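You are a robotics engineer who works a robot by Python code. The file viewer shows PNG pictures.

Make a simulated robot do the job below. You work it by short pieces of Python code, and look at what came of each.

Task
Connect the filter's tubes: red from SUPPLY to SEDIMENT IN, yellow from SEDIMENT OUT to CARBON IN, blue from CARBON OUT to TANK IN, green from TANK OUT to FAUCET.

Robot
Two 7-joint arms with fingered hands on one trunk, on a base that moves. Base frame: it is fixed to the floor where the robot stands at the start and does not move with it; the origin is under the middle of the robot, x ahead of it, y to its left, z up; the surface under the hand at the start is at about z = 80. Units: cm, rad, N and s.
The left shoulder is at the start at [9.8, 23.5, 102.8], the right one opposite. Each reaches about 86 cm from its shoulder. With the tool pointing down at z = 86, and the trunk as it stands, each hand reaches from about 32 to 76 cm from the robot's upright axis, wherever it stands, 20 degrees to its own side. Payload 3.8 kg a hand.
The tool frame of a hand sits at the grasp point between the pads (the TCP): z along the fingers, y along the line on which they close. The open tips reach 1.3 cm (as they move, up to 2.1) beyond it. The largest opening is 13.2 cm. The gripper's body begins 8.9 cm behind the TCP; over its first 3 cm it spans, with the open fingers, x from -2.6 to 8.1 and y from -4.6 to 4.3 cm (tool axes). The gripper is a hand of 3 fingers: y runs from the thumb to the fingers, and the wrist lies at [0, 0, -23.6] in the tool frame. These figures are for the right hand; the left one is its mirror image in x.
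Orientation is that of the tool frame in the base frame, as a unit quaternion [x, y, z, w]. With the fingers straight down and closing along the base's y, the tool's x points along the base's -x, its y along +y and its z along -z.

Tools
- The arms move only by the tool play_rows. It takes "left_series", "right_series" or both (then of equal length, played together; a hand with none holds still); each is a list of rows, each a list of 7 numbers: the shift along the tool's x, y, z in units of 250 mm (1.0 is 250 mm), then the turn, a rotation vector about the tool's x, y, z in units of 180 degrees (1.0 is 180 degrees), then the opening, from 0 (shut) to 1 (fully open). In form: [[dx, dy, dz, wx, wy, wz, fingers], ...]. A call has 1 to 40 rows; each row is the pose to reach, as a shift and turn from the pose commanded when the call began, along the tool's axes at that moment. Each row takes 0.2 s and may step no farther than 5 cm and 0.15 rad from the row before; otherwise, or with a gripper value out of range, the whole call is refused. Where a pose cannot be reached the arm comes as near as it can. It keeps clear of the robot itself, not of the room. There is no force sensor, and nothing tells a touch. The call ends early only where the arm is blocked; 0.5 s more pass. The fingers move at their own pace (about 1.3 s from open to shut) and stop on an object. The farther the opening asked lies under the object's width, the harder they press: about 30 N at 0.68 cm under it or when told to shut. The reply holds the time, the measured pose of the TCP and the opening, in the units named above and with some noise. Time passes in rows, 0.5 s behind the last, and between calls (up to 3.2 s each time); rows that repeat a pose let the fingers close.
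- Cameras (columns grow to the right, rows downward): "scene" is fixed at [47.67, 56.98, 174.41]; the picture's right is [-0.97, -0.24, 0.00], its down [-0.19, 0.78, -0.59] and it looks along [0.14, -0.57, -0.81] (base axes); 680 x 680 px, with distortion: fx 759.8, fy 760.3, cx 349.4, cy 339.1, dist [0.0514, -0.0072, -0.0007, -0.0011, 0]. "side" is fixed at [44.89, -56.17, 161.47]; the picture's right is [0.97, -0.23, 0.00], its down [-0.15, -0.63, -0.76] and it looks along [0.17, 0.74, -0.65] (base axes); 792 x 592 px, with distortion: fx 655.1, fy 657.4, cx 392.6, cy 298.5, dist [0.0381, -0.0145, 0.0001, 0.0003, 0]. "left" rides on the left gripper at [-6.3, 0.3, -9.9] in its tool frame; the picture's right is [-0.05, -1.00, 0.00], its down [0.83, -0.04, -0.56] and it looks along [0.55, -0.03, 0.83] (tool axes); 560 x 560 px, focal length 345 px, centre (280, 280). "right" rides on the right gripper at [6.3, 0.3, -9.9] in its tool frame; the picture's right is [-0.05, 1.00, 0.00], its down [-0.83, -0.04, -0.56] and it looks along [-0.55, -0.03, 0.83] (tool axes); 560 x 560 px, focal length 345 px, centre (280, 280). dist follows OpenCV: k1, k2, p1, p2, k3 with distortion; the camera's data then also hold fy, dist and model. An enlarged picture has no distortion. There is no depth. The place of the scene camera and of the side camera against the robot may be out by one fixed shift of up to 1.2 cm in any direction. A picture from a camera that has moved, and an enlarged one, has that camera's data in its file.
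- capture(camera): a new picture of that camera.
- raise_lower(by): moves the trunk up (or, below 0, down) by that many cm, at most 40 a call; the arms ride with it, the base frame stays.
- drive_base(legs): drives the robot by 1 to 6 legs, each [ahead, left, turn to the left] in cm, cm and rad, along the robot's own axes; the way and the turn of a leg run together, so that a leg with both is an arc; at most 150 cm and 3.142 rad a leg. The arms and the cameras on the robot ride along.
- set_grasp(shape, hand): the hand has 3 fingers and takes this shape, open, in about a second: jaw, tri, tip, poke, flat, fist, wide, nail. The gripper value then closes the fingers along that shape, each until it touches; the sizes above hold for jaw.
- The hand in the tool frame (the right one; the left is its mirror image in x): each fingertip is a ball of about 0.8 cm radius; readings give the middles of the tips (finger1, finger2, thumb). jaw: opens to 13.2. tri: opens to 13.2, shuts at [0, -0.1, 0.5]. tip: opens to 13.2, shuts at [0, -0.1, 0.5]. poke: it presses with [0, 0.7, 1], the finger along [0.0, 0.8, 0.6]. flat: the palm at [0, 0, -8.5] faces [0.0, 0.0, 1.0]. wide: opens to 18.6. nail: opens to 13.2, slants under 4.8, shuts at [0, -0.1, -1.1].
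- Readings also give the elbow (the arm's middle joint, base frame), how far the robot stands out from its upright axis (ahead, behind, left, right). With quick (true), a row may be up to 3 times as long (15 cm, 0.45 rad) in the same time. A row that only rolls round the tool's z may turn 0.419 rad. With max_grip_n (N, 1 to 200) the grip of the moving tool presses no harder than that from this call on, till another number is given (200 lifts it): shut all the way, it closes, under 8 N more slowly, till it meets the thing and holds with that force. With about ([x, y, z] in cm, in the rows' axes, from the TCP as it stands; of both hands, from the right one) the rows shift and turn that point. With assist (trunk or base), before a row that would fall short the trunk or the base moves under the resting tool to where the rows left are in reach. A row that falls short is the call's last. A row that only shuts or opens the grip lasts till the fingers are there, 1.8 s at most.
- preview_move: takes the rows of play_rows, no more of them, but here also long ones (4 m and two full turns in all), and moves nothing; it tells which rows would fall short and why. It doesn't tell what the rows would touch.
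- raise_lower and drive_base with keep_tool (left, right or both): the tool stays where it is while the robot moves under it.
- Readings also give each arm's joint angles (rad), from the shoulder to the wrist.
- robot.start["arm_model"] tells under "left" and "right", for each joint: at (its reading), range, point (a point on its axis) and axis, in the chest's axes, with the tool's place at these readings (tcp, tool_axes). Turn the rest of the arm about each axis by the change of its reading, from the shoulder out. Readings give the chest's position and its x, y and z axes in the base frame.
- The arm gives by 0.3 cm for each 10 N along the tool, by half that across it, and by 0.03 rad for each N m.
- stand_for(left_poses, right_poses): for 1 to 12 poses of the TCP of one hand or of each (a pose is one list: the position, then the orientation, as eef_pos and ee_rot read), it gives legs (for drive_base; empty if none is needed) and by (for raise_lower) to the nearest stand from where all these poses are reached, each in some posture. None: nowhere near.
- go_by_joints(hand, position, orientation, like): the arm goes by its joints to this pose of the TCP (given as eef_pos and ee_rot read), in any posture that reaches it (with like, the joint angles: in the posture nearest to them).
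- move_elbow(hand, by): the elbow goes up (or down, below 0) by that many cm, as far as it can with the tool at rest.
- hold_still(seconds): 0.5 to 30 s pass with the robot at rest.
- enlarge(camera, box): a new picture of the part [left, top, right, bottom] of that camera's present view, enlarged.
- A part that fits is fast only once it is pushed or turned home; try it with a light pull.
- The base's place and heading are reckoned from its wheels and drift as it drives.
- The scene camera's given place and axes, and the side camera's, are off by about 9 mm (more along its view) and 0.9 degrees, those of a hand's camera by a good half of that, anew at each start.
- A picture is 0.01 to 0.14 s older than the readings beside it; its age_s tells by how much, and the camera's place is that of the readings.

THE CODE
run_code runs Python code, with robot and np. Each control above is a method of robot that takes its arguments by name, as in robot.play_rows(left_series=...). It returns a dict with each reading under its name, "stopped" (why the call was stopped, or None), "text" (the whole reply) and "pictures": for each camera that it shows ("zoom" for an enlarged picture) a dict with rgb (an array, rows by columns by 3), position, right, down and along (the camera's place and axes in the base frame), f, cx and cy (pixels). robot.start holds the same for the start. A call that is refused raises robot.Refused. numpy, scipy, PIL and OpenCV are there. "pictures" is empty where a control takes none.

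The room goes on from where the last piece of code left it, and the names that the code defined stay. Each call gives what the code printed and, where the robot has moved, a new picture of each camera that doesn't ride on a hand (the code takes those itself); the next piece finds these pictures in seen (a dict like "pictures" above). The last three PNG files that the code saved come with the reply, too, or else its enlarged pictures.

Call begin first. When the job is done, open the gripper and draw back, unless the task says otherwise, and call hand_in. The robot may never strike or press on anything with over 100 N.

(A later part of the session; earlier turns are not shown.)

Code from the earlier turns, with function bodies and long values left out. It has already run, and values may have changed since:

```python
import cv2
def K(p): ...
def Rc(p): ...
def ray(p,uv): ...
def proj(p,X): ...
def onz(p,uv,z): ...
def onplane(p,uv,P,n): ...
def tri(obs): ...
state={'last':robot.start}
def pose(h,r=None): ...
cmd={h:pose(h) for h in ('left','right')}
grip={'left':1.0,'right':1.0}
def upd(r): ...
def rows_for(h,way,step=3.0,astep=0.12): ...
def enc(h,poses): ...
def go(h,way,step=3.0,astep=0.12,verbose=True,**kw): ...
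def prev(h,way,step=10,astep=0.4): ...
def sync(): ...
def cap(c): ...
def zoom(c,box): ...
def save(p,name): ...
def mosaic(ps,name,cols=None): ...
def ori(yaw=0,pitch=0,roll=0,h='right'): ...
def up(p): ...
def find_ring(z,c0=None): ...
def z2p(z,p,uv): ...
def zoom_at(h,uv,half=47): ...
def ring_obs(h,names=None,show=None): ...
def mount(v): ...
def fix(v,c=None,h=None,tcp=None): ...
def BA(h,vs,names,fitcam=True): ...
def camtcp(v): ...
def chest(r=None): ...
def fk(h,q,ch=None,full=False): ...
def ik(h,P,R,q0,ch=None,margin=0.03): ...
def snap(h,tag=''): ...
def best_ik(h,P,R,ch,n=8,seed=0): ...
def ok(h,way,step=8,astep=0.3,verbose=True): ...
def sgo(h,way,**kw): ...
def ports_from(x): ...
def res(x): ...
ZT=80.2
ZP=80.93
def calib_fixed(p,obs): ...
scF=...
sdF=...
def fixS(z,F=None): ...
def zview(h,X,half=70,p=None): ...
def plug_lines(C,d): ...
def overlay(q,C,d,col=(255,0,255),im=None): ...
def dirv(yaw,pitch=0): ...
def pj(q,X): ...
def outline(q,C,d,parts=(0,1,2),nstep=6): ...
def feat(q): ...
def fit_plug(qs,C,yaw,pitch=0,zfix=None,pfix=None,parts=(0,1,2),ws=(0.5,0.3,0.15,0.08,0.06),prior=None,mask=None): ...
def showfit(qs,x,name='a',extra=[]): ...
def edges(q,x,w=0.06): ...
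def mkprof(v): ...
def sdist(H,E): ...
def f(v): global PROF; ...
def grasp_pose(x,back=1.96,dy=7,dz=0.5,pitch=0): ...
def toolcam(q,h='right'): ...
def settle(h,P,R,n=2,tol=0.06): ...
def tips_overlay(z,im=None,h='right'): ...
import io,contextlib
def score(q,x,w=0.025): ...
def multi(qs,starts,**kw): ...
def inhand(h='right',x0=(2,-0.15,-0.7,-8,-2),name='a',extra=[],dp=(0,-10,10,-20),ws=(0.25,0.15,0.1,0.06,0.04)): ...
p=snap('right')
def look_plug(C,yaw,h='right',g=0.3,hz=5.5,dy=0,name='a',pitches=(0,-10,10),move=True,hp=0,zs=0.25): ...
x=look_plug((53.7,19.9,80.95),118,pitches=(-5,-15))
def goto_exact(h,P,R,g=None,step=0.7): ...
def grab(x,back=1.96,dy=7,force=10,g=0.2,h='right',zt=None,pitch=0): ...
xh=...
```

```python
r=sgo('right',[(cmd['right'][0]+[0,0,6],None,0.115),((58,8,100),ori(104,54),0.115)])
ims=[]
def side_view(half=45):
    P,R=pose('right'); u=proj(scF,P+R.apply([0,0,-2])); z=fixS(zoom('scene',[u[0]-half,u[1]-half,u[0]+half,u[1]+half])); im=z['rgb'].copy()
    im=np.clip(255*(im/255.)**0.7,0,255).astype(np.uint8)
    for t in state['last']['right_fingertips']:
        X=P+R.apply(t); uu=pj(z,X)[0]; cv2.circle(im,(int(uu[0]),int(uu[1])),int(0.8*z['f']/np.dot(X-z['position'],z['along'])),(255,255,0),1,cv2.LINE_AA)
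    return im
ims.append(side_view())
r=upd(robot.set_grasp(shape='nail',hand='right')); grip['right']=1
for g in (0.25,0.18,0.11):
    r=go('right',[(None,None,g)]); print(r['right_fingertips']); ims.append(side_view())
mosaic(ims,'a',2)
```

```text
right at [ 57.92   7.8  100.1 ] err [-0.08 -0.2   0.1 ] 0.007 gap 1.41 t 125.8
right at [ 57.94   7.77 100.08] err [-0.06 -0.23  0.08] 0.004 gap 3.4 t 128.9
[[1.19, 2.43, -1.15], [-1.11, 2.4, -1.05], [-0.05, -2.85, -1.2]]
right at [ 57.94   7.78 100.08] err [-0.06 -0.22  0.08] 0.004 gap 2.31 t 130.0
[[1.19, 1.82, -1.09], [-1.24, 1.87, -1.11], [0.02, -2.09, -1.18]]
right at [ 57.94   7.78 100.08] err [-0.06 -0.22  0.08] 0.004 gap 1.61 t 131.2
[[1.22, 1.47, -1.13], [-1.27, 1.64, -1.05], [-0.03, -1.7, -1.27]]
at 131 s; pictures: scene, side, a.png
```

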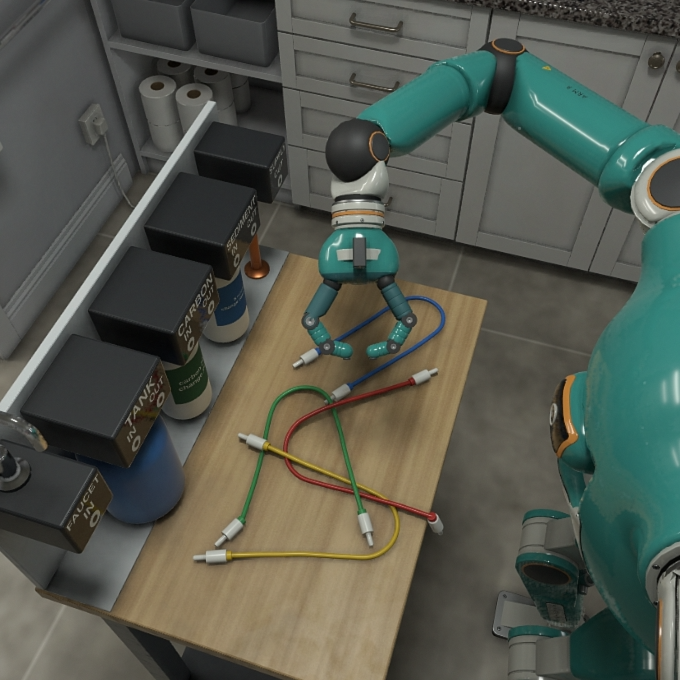

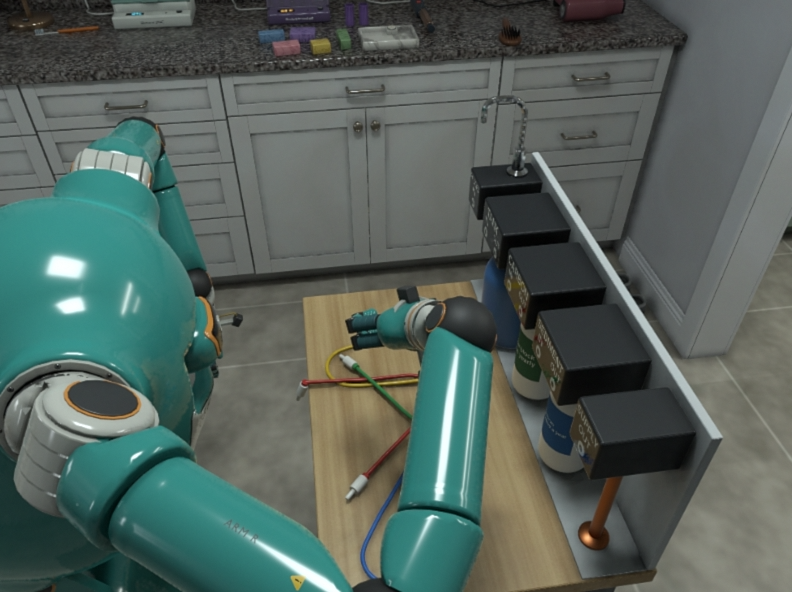

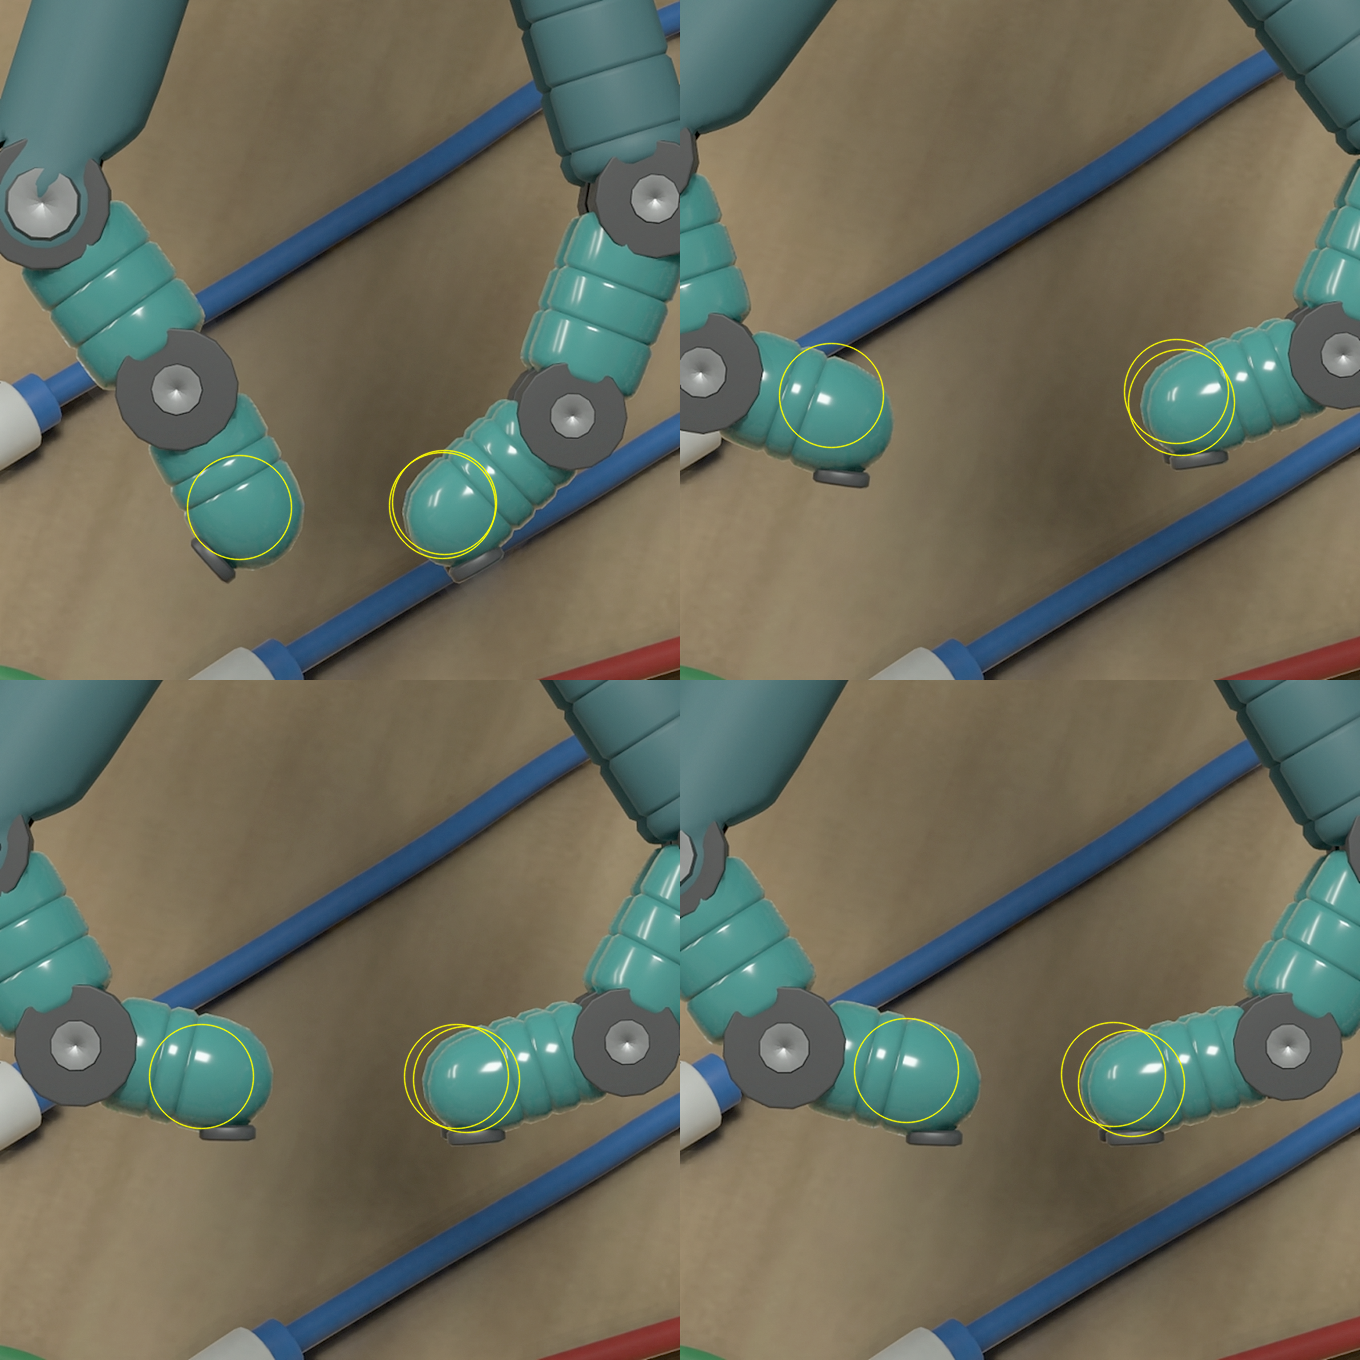

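```python
r=sgo('right',[((60,-14,92),ori(60,0),0.18)],verbose=False)
spot=np.array([68.,-15.])
r=sgo('right',[((*spot,84),ori(60,0),0.18),((*spot,81.0),None,0.18,3)],verbose=False)
def touch(zs):
    for zc in zs:
        r=go('right',[((*spot,zc),None,None)],verbose=False); v=snap('right'); print(zc,round(v['tcp'][0][2],2),round(v['tcp'][0][2]-zc,2),[t[2] for t in r['right_fingertips']])
        if v['tcp'][0][2]-zc>0.42: break
touch(np.arange(80.8,79.0,-0.2))
r=go('right',[((*spot,85),None,None)],verbose=False)
r=upd(robot.set_grasp(shape='jaw',hand='right')); grip['right']=1
r=go('right',[(None,None,0.18)],verbose=False); r=go('right',[((*spot,82.2),None,0.18,3)],verbose=False)
touch(np.arange(82.0,80.4,-0.2))
r=go('right',[((*spot,86),None,None)],verbose=False)
```

```text
80.8 80.86 0.06 [-1.1, -1.04, -1.22]
80.6 80.72 0.12 [-1.1, -1.04, -1.22]
80.39999999999999 80.44 0.04 [-1.1, -1.04, -1.22]
80.19999999999999 80.23 0.03 [-1.1, -1.04, -1.22]
79.99999999999999 80.05 0.05 [-1.1, -1.04, -1.22]
79.79999999999998 79.86 0.06 [-1.1, -1.04, -1.22]
79.59999999999998 79.65 0.05 [-1.1, -1.1, -1.22]
79.39999999999998 79.6 0.2 [-1.1, -1.1, -1.22]
79.19999999999997 79.58 0.38 [-1.1, -1.1, -1.22]
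82.0 82.07 0.07 [0.61, 0.51, 0.45]
81.8 81.92 0.12 [0.61, 0.51, 0.45]
81.6 81.62 0.02 [0.61, 0.51, 0.45]
81.39999999999999 81.5 0.1 [0.61, 0.51, 0.45]
81.19999999999999 81.41 0.21 [0.47, 0.51, 0.45]
80.99999999999999 81.38 0.38 [0.47, 0.51, 0.45]
80.79999999999998 81.37 0.57 [0.47, 0.51, 0.45]
at 150 s; pictures: scene, side
```

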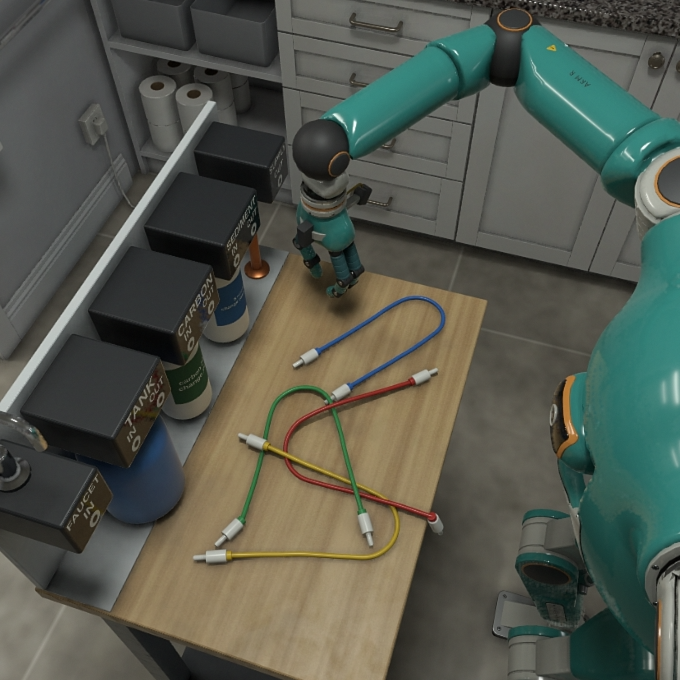

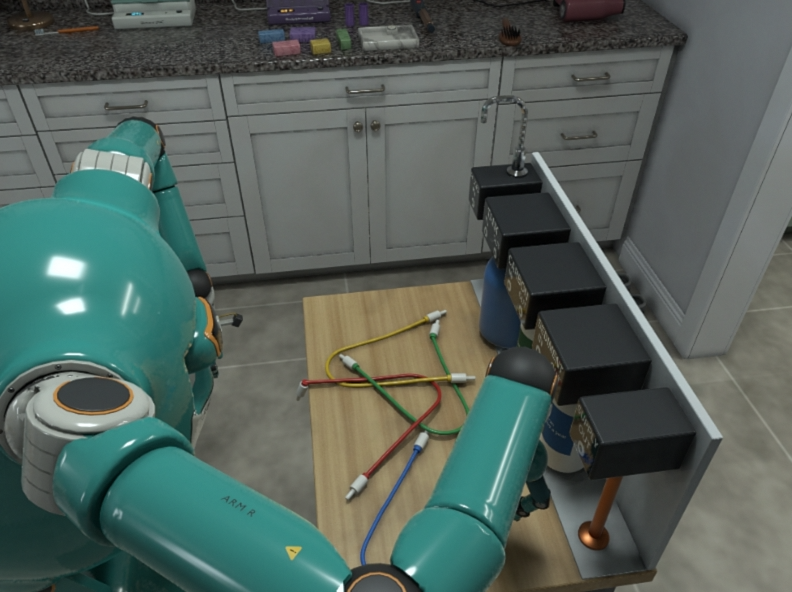

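```python
ZT=80.0; ZP=80.75
r=sgo('right',[((66,-6,88),ori(57),0.3)],verbose=False)
x=look_plug((68.65,-3.36,80.8),50.5,dy=7,pitches=(0,))
SHAPE={'right':'jaw'}
def shape(s,h='right'):
    upd(robot.set_grasp(shape=s,hand=h)); grip[h]=1.0; SHAPE[h]=s
def descend(x,back=1.96,dy=7,g=0.19,h='right',press=0.15,pitch=0,roll=0):
    d=dirv(x[3]); l=np.array([-d[1],d[0],0]); P=np.array(x[:3])-back*d-0.02*l; R=ori(x[3]+dy,pitch,roll,h)
    ztouch={'jaw':81.4,'nail':79.6}[SHAPE[h]]; P[2]=ztouch
    sgo(h,[(P+[0,0,3.0],R,g,2)],verbose=False); go(h,[(P+[0,0,0.7],R,g)],step=0.8,verbose=False)
    e=P+[0,0,0.7]-snap(h)['tcp'][0]
    r=go(h,[(P+e-[0,0,press],R,g,2)],step=0.7); print('aim',P); return r
r=descend(x)
xh=inhand(x0=(1.95,-0.2,-0.6,-7,0),dp=(0,),name='a')
r=go('right',[(None,None,0.135)],verbose=False)
r=go('right',[(None,None,0.0,4)],max_grip_n=15); print(r['right_fingertips'])
xh=inhand(x0=xh,dp=(0,),name='b')
```

```text
0.473 [68.72 -3.35 80.77 50.58  0.27]
0.473 [68.72 -3.35 80.77 50.59  0.24]
0.473 [68.72 -3.35 80.78 50.59  0.3 ]
right at [67.55 -5.   81.47] err [-0.1  -0.14  0.25] 0.003 gap 2.5 t 154.2
aim [67.49 -4.87 81.4 ]
0.454 [ 1.97 -0.2  -0.75 -7.03  0.12]
right at [67.43 -4.91 81.37] err [-0.22 -0.05  0.15] 0.001 gap 1.32 t 156.5
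[[1.18, 1.28, 0.47], [-1.19, 1.3, 0.49], [-0.05, -1.15, 0.18]]
0.399 [ 2.07 -0.19 -0.64 -7.63  0.35]
at 157 s; pictures: scene, side, a.png, b.png
```

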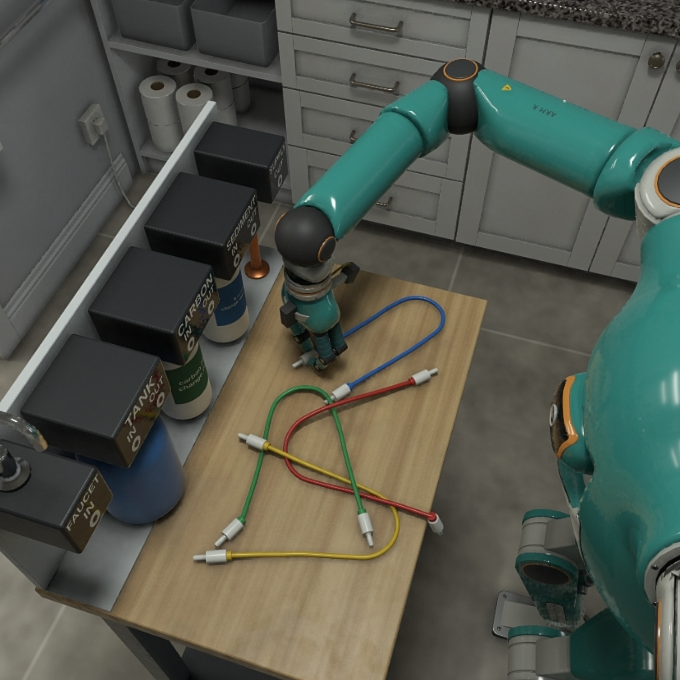

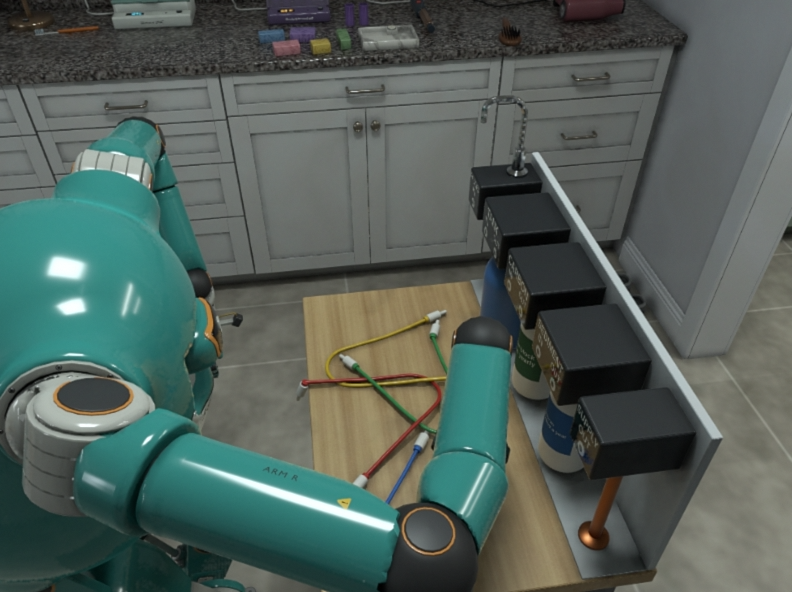

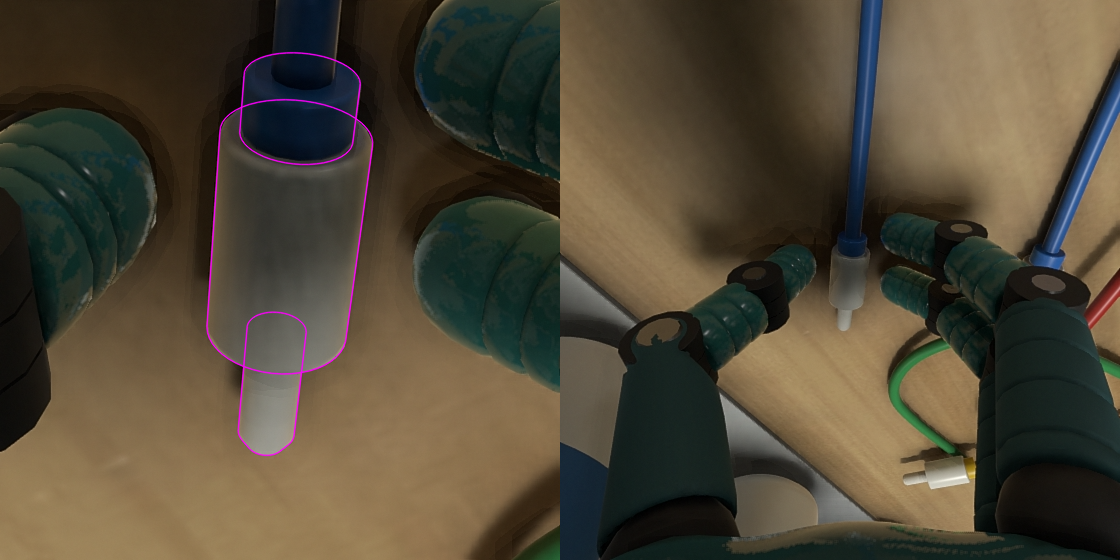

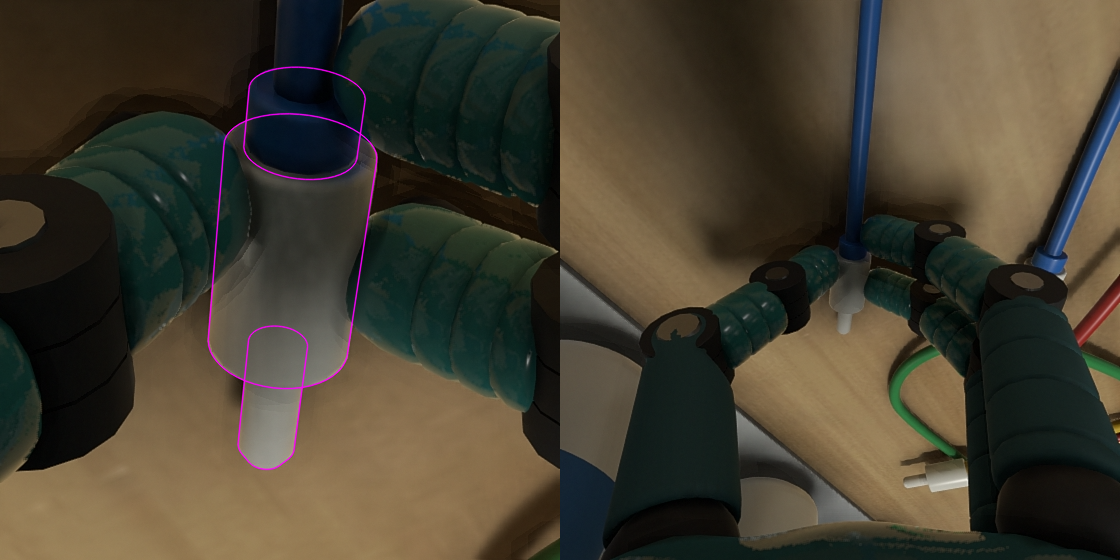

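```python
def quiet(f,*a,**k):
    with contextlib.redirect_stdout(io.StringIO()): return f(*a,**k)
r=go('right',[(cmd['right'][0]+[0,0,1.7],None,0.0)],step=0.6)
for i in range(5):
    xh=quiet(inhand,x0=xh,dp=(0,),name='a' if i==0 else 'b'); print(r['clock'],xh,r['right_finger_gap'],r['right_fingertips'])
    if r['right_finger_gap']<0.8 or i==4: break
    r=upd(robot.hold_still(seconds=5))
```

```text
right at [67.42 -5.09 83.07] err [-0.23 -0.23  0.15] 0.001 gap 1.31 t 157.5
157.5 [ 2.06 -0.19 -0.64 -7.87  0.96] 1.31 [[1.18, 1.28, 0.47], [-1.19, 1.3, 0.49], [-0.05, -1.15, 0.18]]
162.5 [ 2.09 -0.19 -0.66 -7.81  1.06] 1.31 [[1.18, 1.28, 0.47], [-1.19, 1.3, 0.49], [-0.05, -1.15, 0.18]]
167.5 [ 2.08 -0.19 -0.66 -7.82  1.01] 1.31 [[1.18, 1.28, 0.47], [-1.19, 1.3, 0.49], [-0.05, -1.15, 0.18]]
172.5 [ 2.09 -0.19 -0.67 -7.84  1.01] 1.31 [[1.18, 1.28, 0.47], [-1.19, 1.3, 0.49], [-0.05, -1.15, 0.18]]
177.5 [ 2.09 -0.19 -0.67 -7.84  1.01] 1.31 [[1.18, 1.28, 0.47], [-1.19, 1.3, 0.49], [-0.05, -1.15, 0.18]]
at 178 s; pictures: scene, side, a.png, b.png
```

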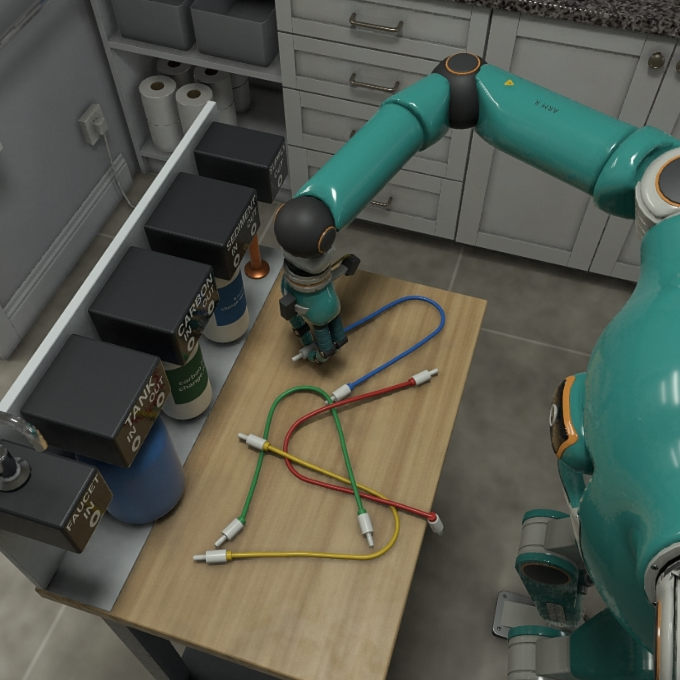

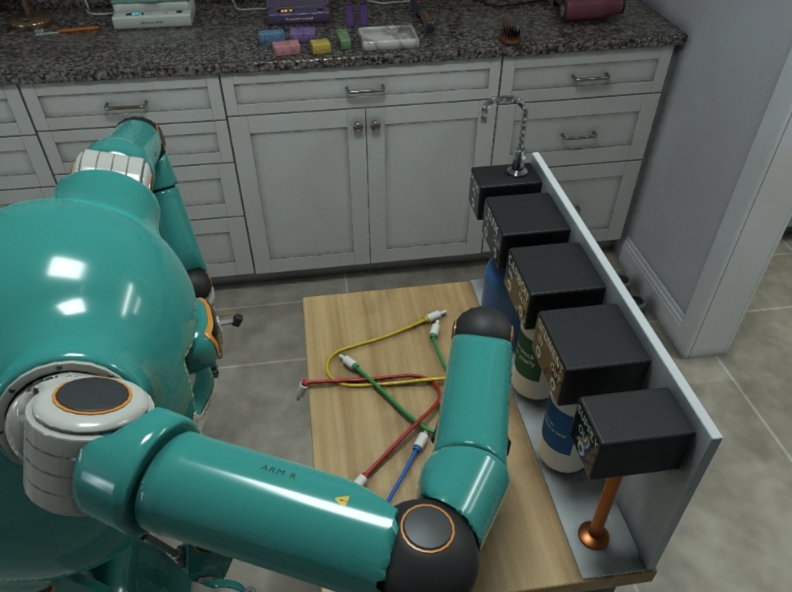

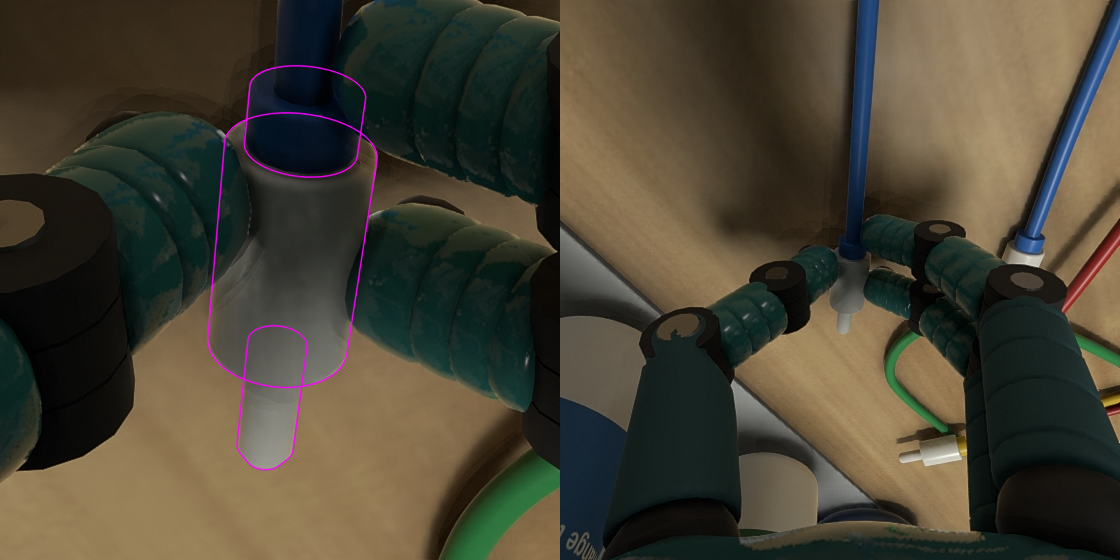

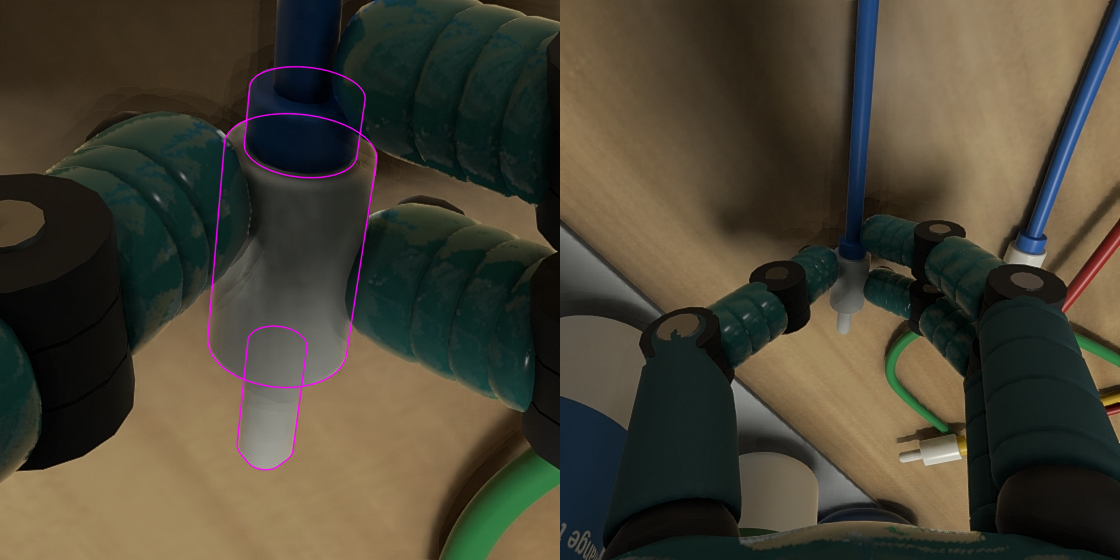

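```python
def put(P,yaw,h='right',g=0.22,up=6):
    z={'jaw':81.45,'nail':79.7}[SHAPE[h]]
    sgo(h,[((P[0],P[1],z+1.5),ori(yaw,0,0,h),0.0),((P[0],P[1],z),None,0.0,2)],step=1.0,astep=0.08,verbose=False)
    go(h,[(None,None,g,2)],verbose=False); return go(h,[((P[0],P[1],z+up),None,g)],step=1.5)
put((68.5,-8),47)
r=sgo('right',[((60,10,90),ori(90),0.3)],verbose=False)
x=look_plug((53.9,19.6,80.8),120,pitches=(-3,-10))
```

```text
right at [68.33 -8.06 87.65] err [-0.17 -0.06  0.2 ] 0.002 gap 2.87 t 181.5
0.475 [ 53.92  19.75  80.81 119.1   -6.52]
0.475 [ 53.92  19.75  80.81 119.1   -6.5 ]
0.475 [ 53.92  19.75  80.81 119.11  -6.48]
at 185 s; pictures: scene, side, a.png
```

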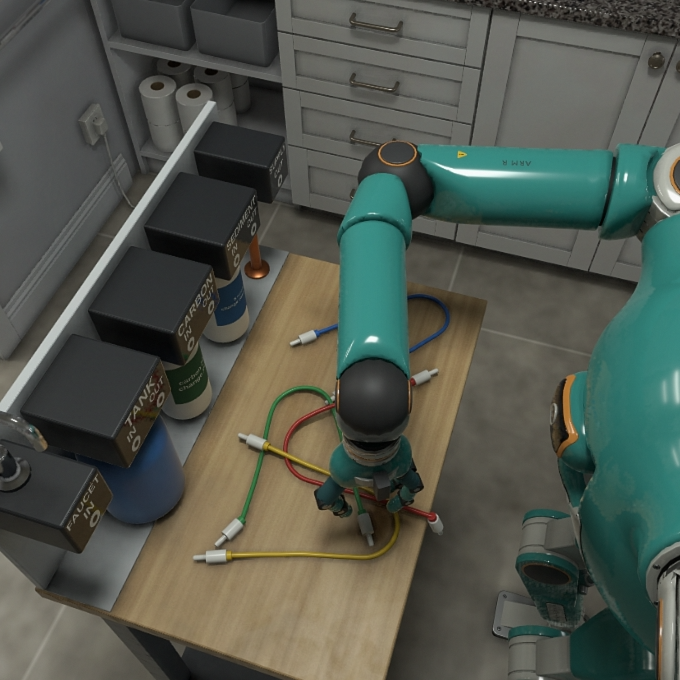

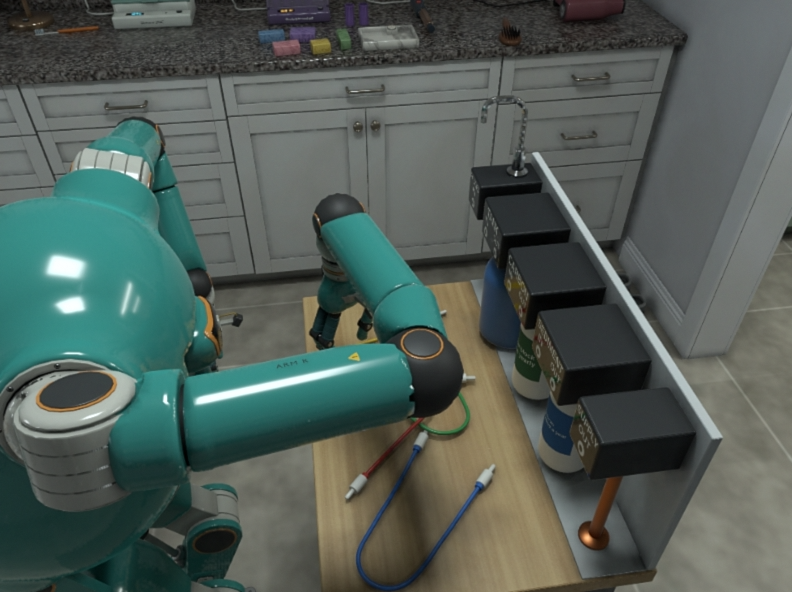

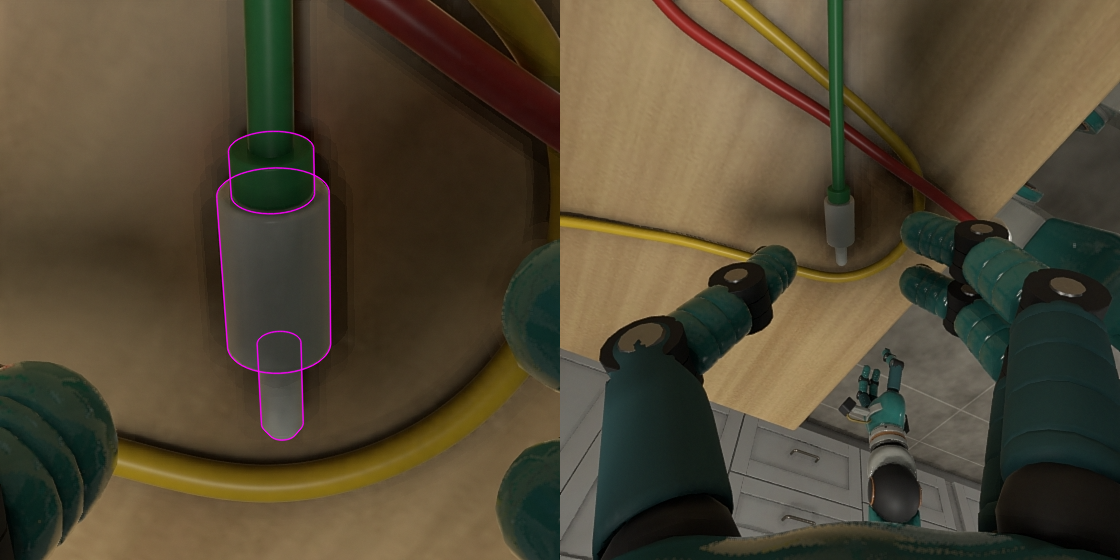

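```python
def close(force=15,h='right'):
    go(h,[(None,None,0.135)],verbose=False)
    r=go(h,[(None,None,0.0,4)],max_grip_n=force); print(r[h+'_fingertips']); return r
r=descend(x,back=1.78,dy=5,g=0.175,press=0.2,roll=2)
r=close()
r=go('right',[(cmd['right'][0]+[0,0,2.5],None,0.0)],step=0.6)
xh=inhand(x0=(1.85,-0.15,-0.6,-5,-5),dp=(0,-6,6),name='a')
```

```text
right at [54.88 18.36 81.46] err [-0.18  0.02  0.31] 0.005 gap 2.39 t 187.4
aim [54.8  18.21 81.4 ]
right at [54.86 18.21 81.33] err [-0.2  -0.13  0.18] 0.002 gap 1.62 t 189.5
[[1.2, 1.28, 0.38], [-1.16, 1.43, 0.37], [0.08, -1.28, 0.31]]
right at [54.94 18.15 83.79] err [-0.12 -0.19  0.14] 0.002 gap 1.6 t 190.9
0.38 [ 1.84 -0.03 -0.66 -2.65 -6.73]
0.379 [ 1.84 -0.04 -0.66 -2.63 -6.69]
0.379 [ 1.83 -0.03 -0.66 -2.67 -6.71]
at 191 s; pictures: scene, side, a.png
```

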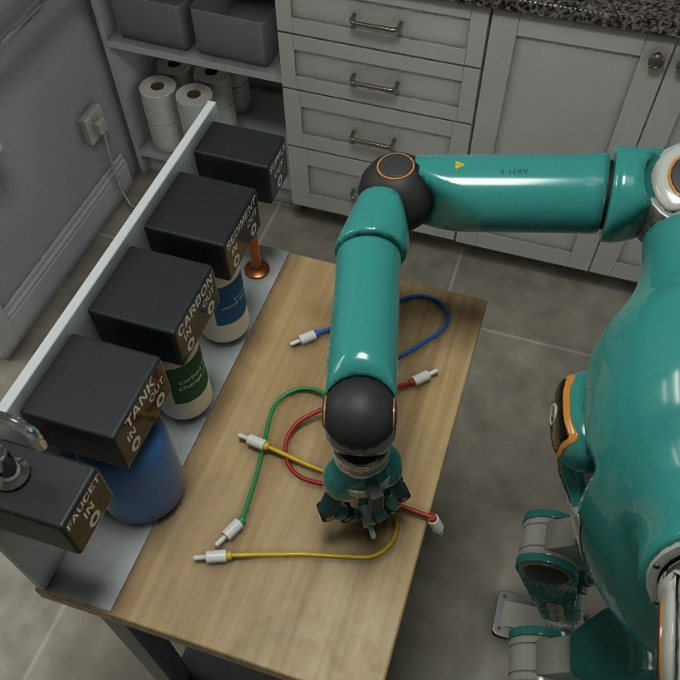

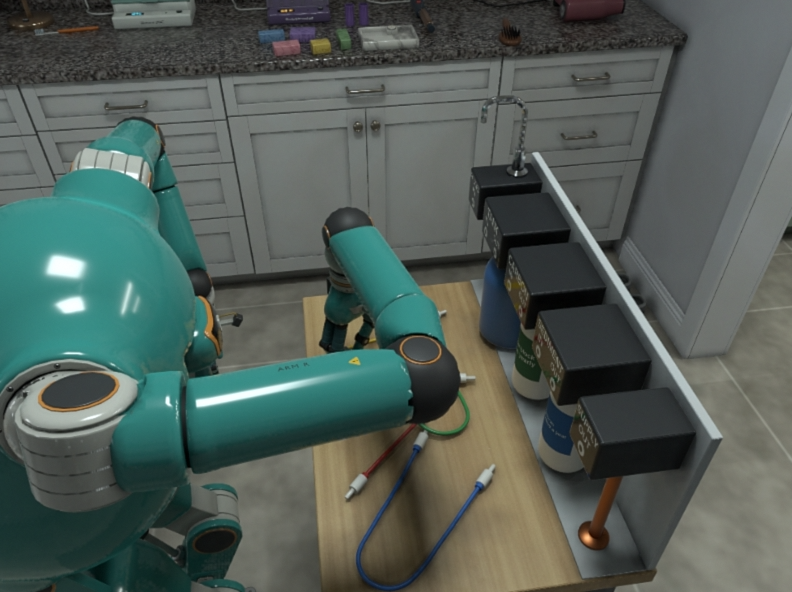

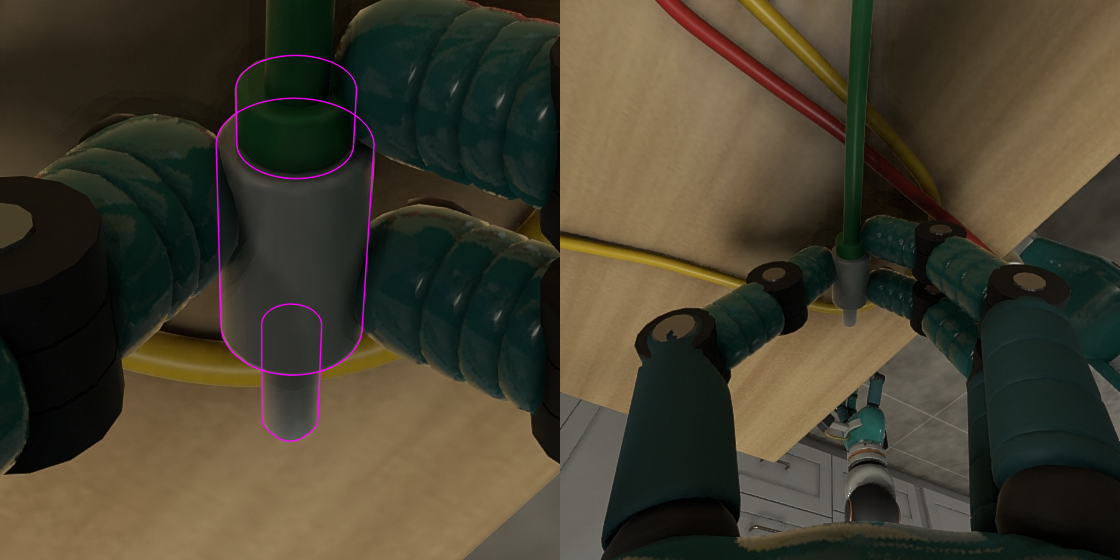

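```python
r=sgo('right',[((54.5,13,84.5),ori(135),0.0),((53.5,8,84),ori(150),0.0)],step=1.0,astep=0.06)
save(snap('right'),'a')
```

```text
right at [53.37  7.84 84.07] err [-0.13 -0.16  0.07] 0.005 gap 1.55 t 193.7
at 194 s; pictures: scene, side, a.png
```

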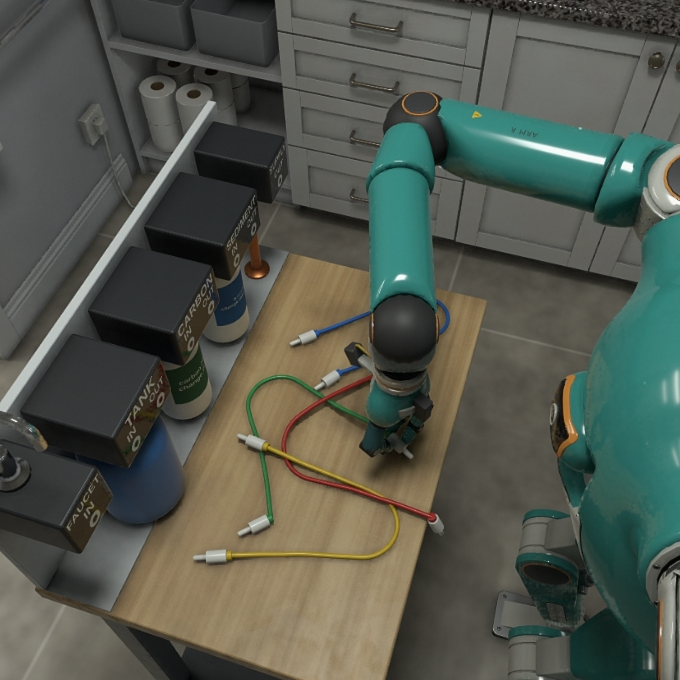

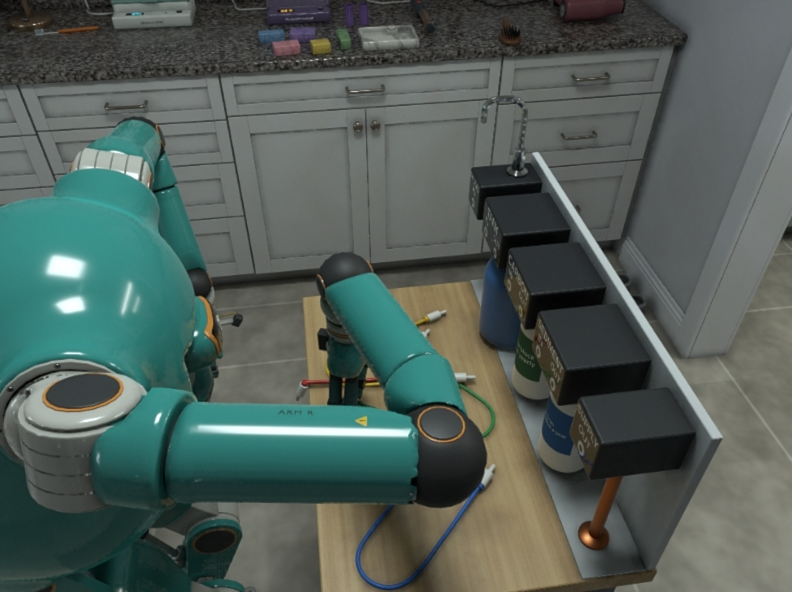

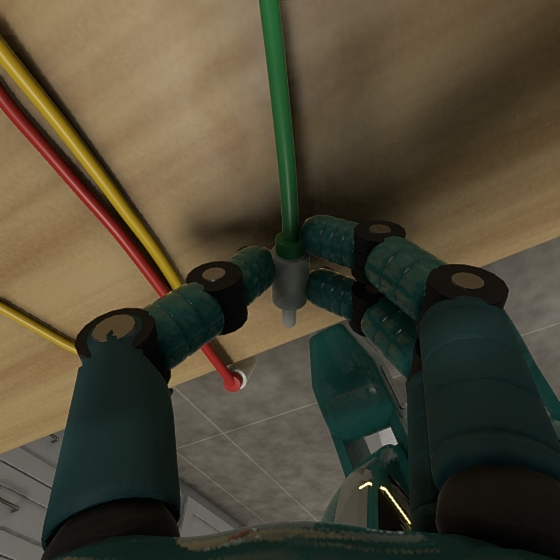

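```python
put((53.5,7.5),150)
r=sgo('right',[((62,10,90),ori(60),0.3),((68,11,88),ori(0),0.3)],verbose=False)
A,B=onz(scF,(266,447),81.2),onz(scF,(238,435),81.2); print(A,B)
x=look_plug((72.2,11,81.0),-13,dy=7,pitches=(0,-10),zs=0.4)
```

```text
right at [53.36  7.47 87.59] err [-0.14 -0.03  0.14] 0.004 gap 2.93 t 197.5
[69.59 11.61 81.2 ] [73.78 10.71 81.2 ]
0.48 [ 72.35  10.78  81.47 -12.26   2.33]
0.48 [ 72.36  10.78  81.47 -12.26   2.31]
0.48 [ 72.36  10.77  81.46 -12.28   2.36]
at 203 s; pictures: scene, side, a.png
```

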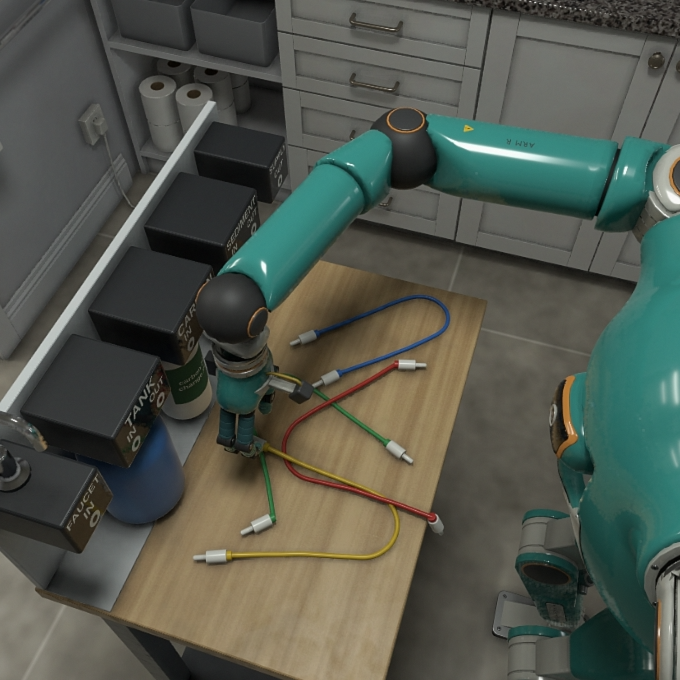

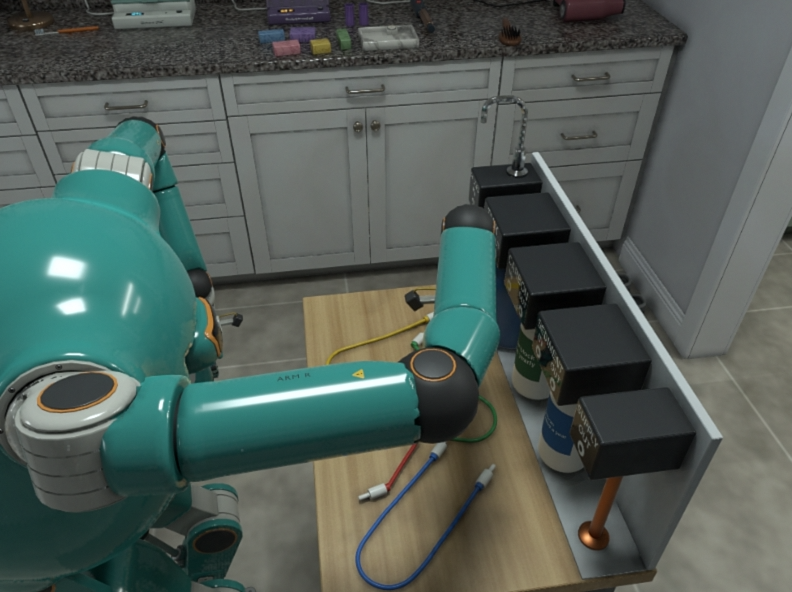

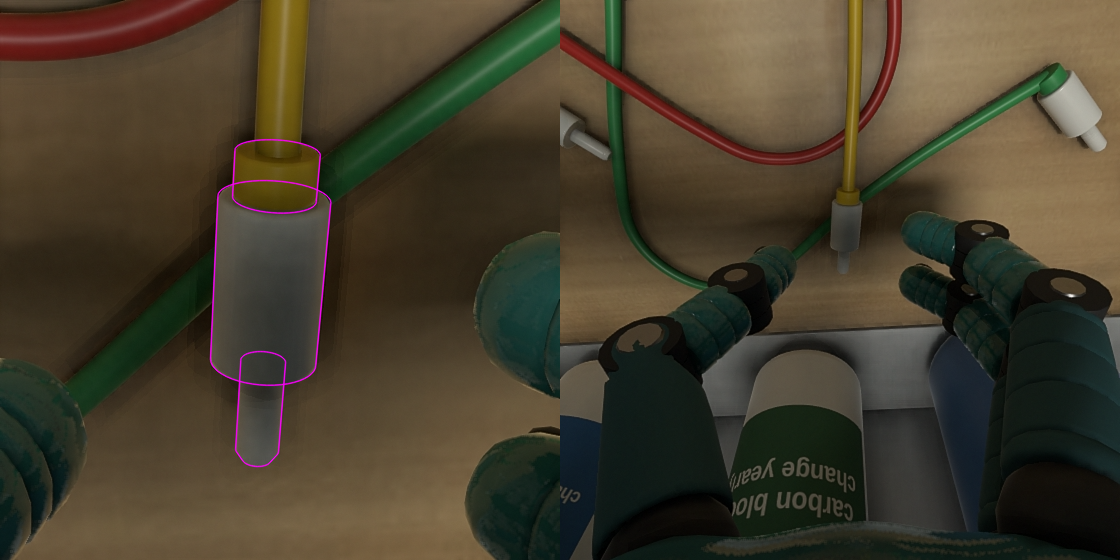

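```python
def descend(x,back=1.96,dy=7,g=0.19,h='right',press=0.2,pitch=0,roll=2,z=None):
    d=dirv(x[3]); l=np.array([-d[1],d[0],0]); P=np.array(x[:3])-back*d-0.02*l; R=ori(x[3]+dy,pitch,roll,h)
    ztouch={'jaw':81.4,'nail':79.6}[SHAPE[h]] if z is None else z; P[2]=ztouch
    sgo(h,[(P+[0,0,3.0],R,g,2)],verbose=False); go(h,[(P+[0,0,0.7],R,g)],step=0.8,verbose=False)
    e=P+[0,0,0.7]-snap(h)['tcp'][0]
    r=go(h,[(P+e-[0,0,press],R,g,2)],step=0.7); print('aim',P); return r
r=descend(x,back=1.9,g=0.18,z=81.85,press=0.05,roll=3)
r=close()
r=go('right',[(cmd['right'][0]+[0,0,2.5],None,0.0)],step=0.6)
xh=inhand(x0=(1.95,-0.15,-0.5,-6,2),dp=(0,-6),name='a')
```

```text
right at [70.35 11.11 81.89] err [-0.28 -0.17  0.17] 0.006 gap 2.42 t 206.2
aim [70.49 11.16 81.85]
right at [70.46 11.27 81.96] err [-0.17 -0.01  0.24] 0.003 gap 0.74 t 208.5
[[1.21, 1.29, 0.6], [-1.23, 1.32, 0.61], [0.08, -1.14, 0.46]]
right at [70.26 11.14 84.35] err [-0.37 -0.14  0.13] 0.006 gap 0.73 t 210.2
0.373 [ 1.94 -0.11 -0.5  -4.94  5.65]
0.373 [ 1.94 -0.11 -0.49 -4.97  5.6 ]
at 211 s; pictures: scene, side, a.png
```

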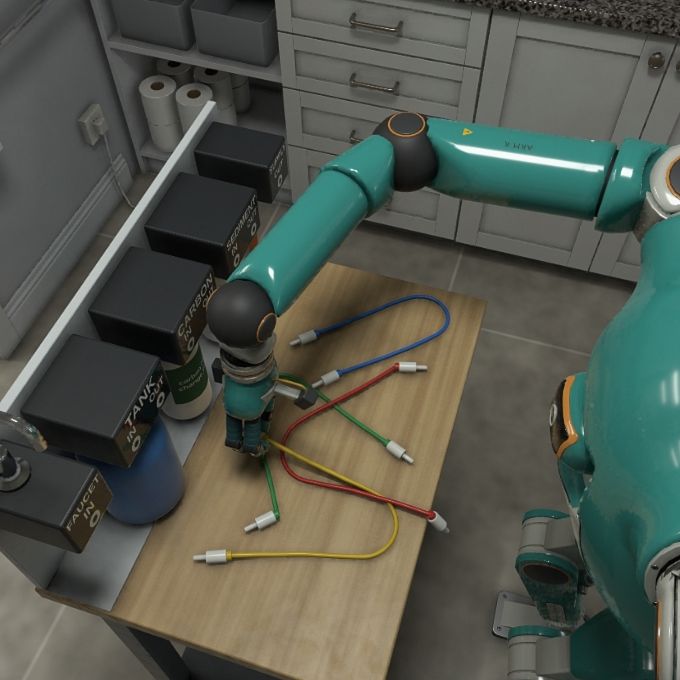

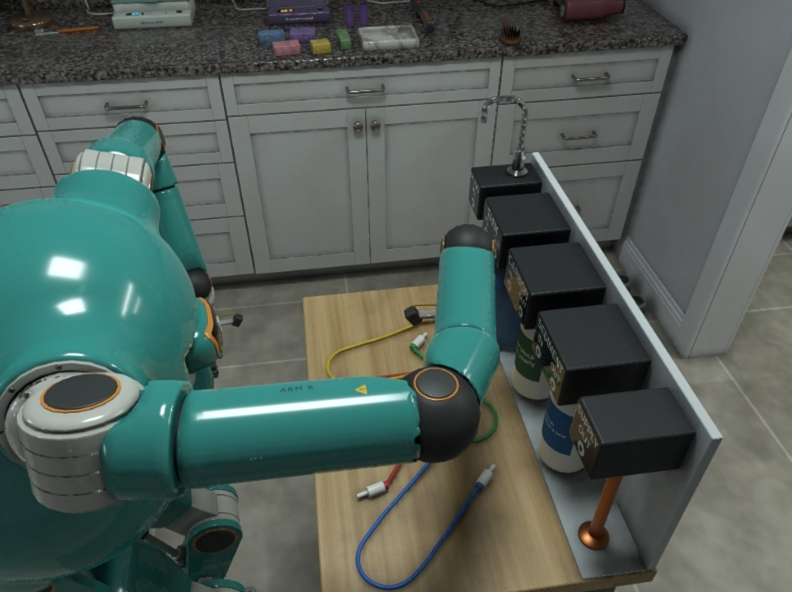

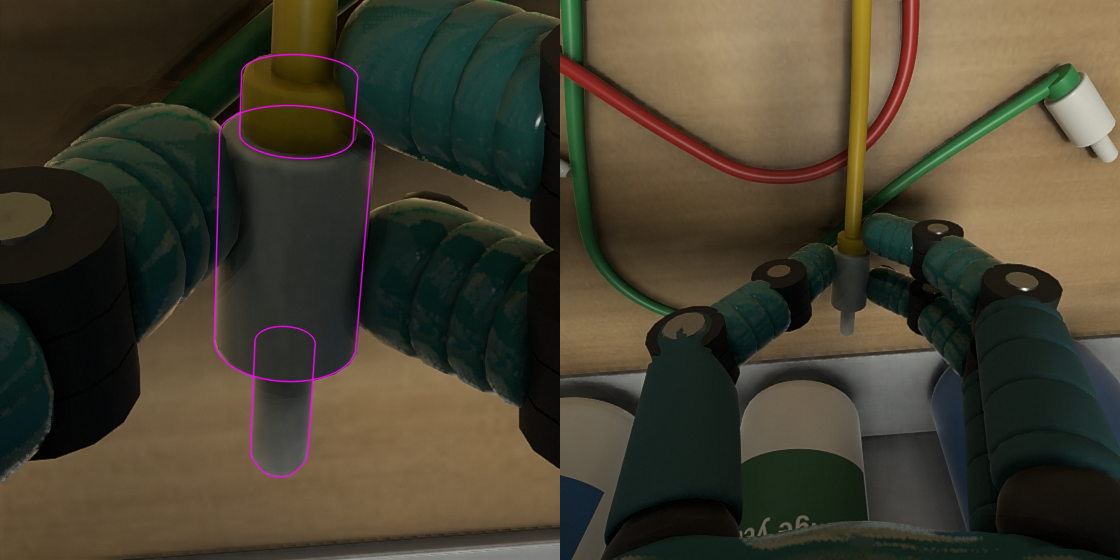

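```python
r=sgo('right',[((69.5,17,85),ori(10),0.0),((67,24,85),ori(30),0.0)],step=1.0,astep=0.06)
save(snap('right'),'a')
```

```text
right at [66.81 23.94 85.02] err [-0.19 -0.06  0.02] 0.004 gap 0.73 t 214.0
at 215 s; pictures: scene, side, a.png
```

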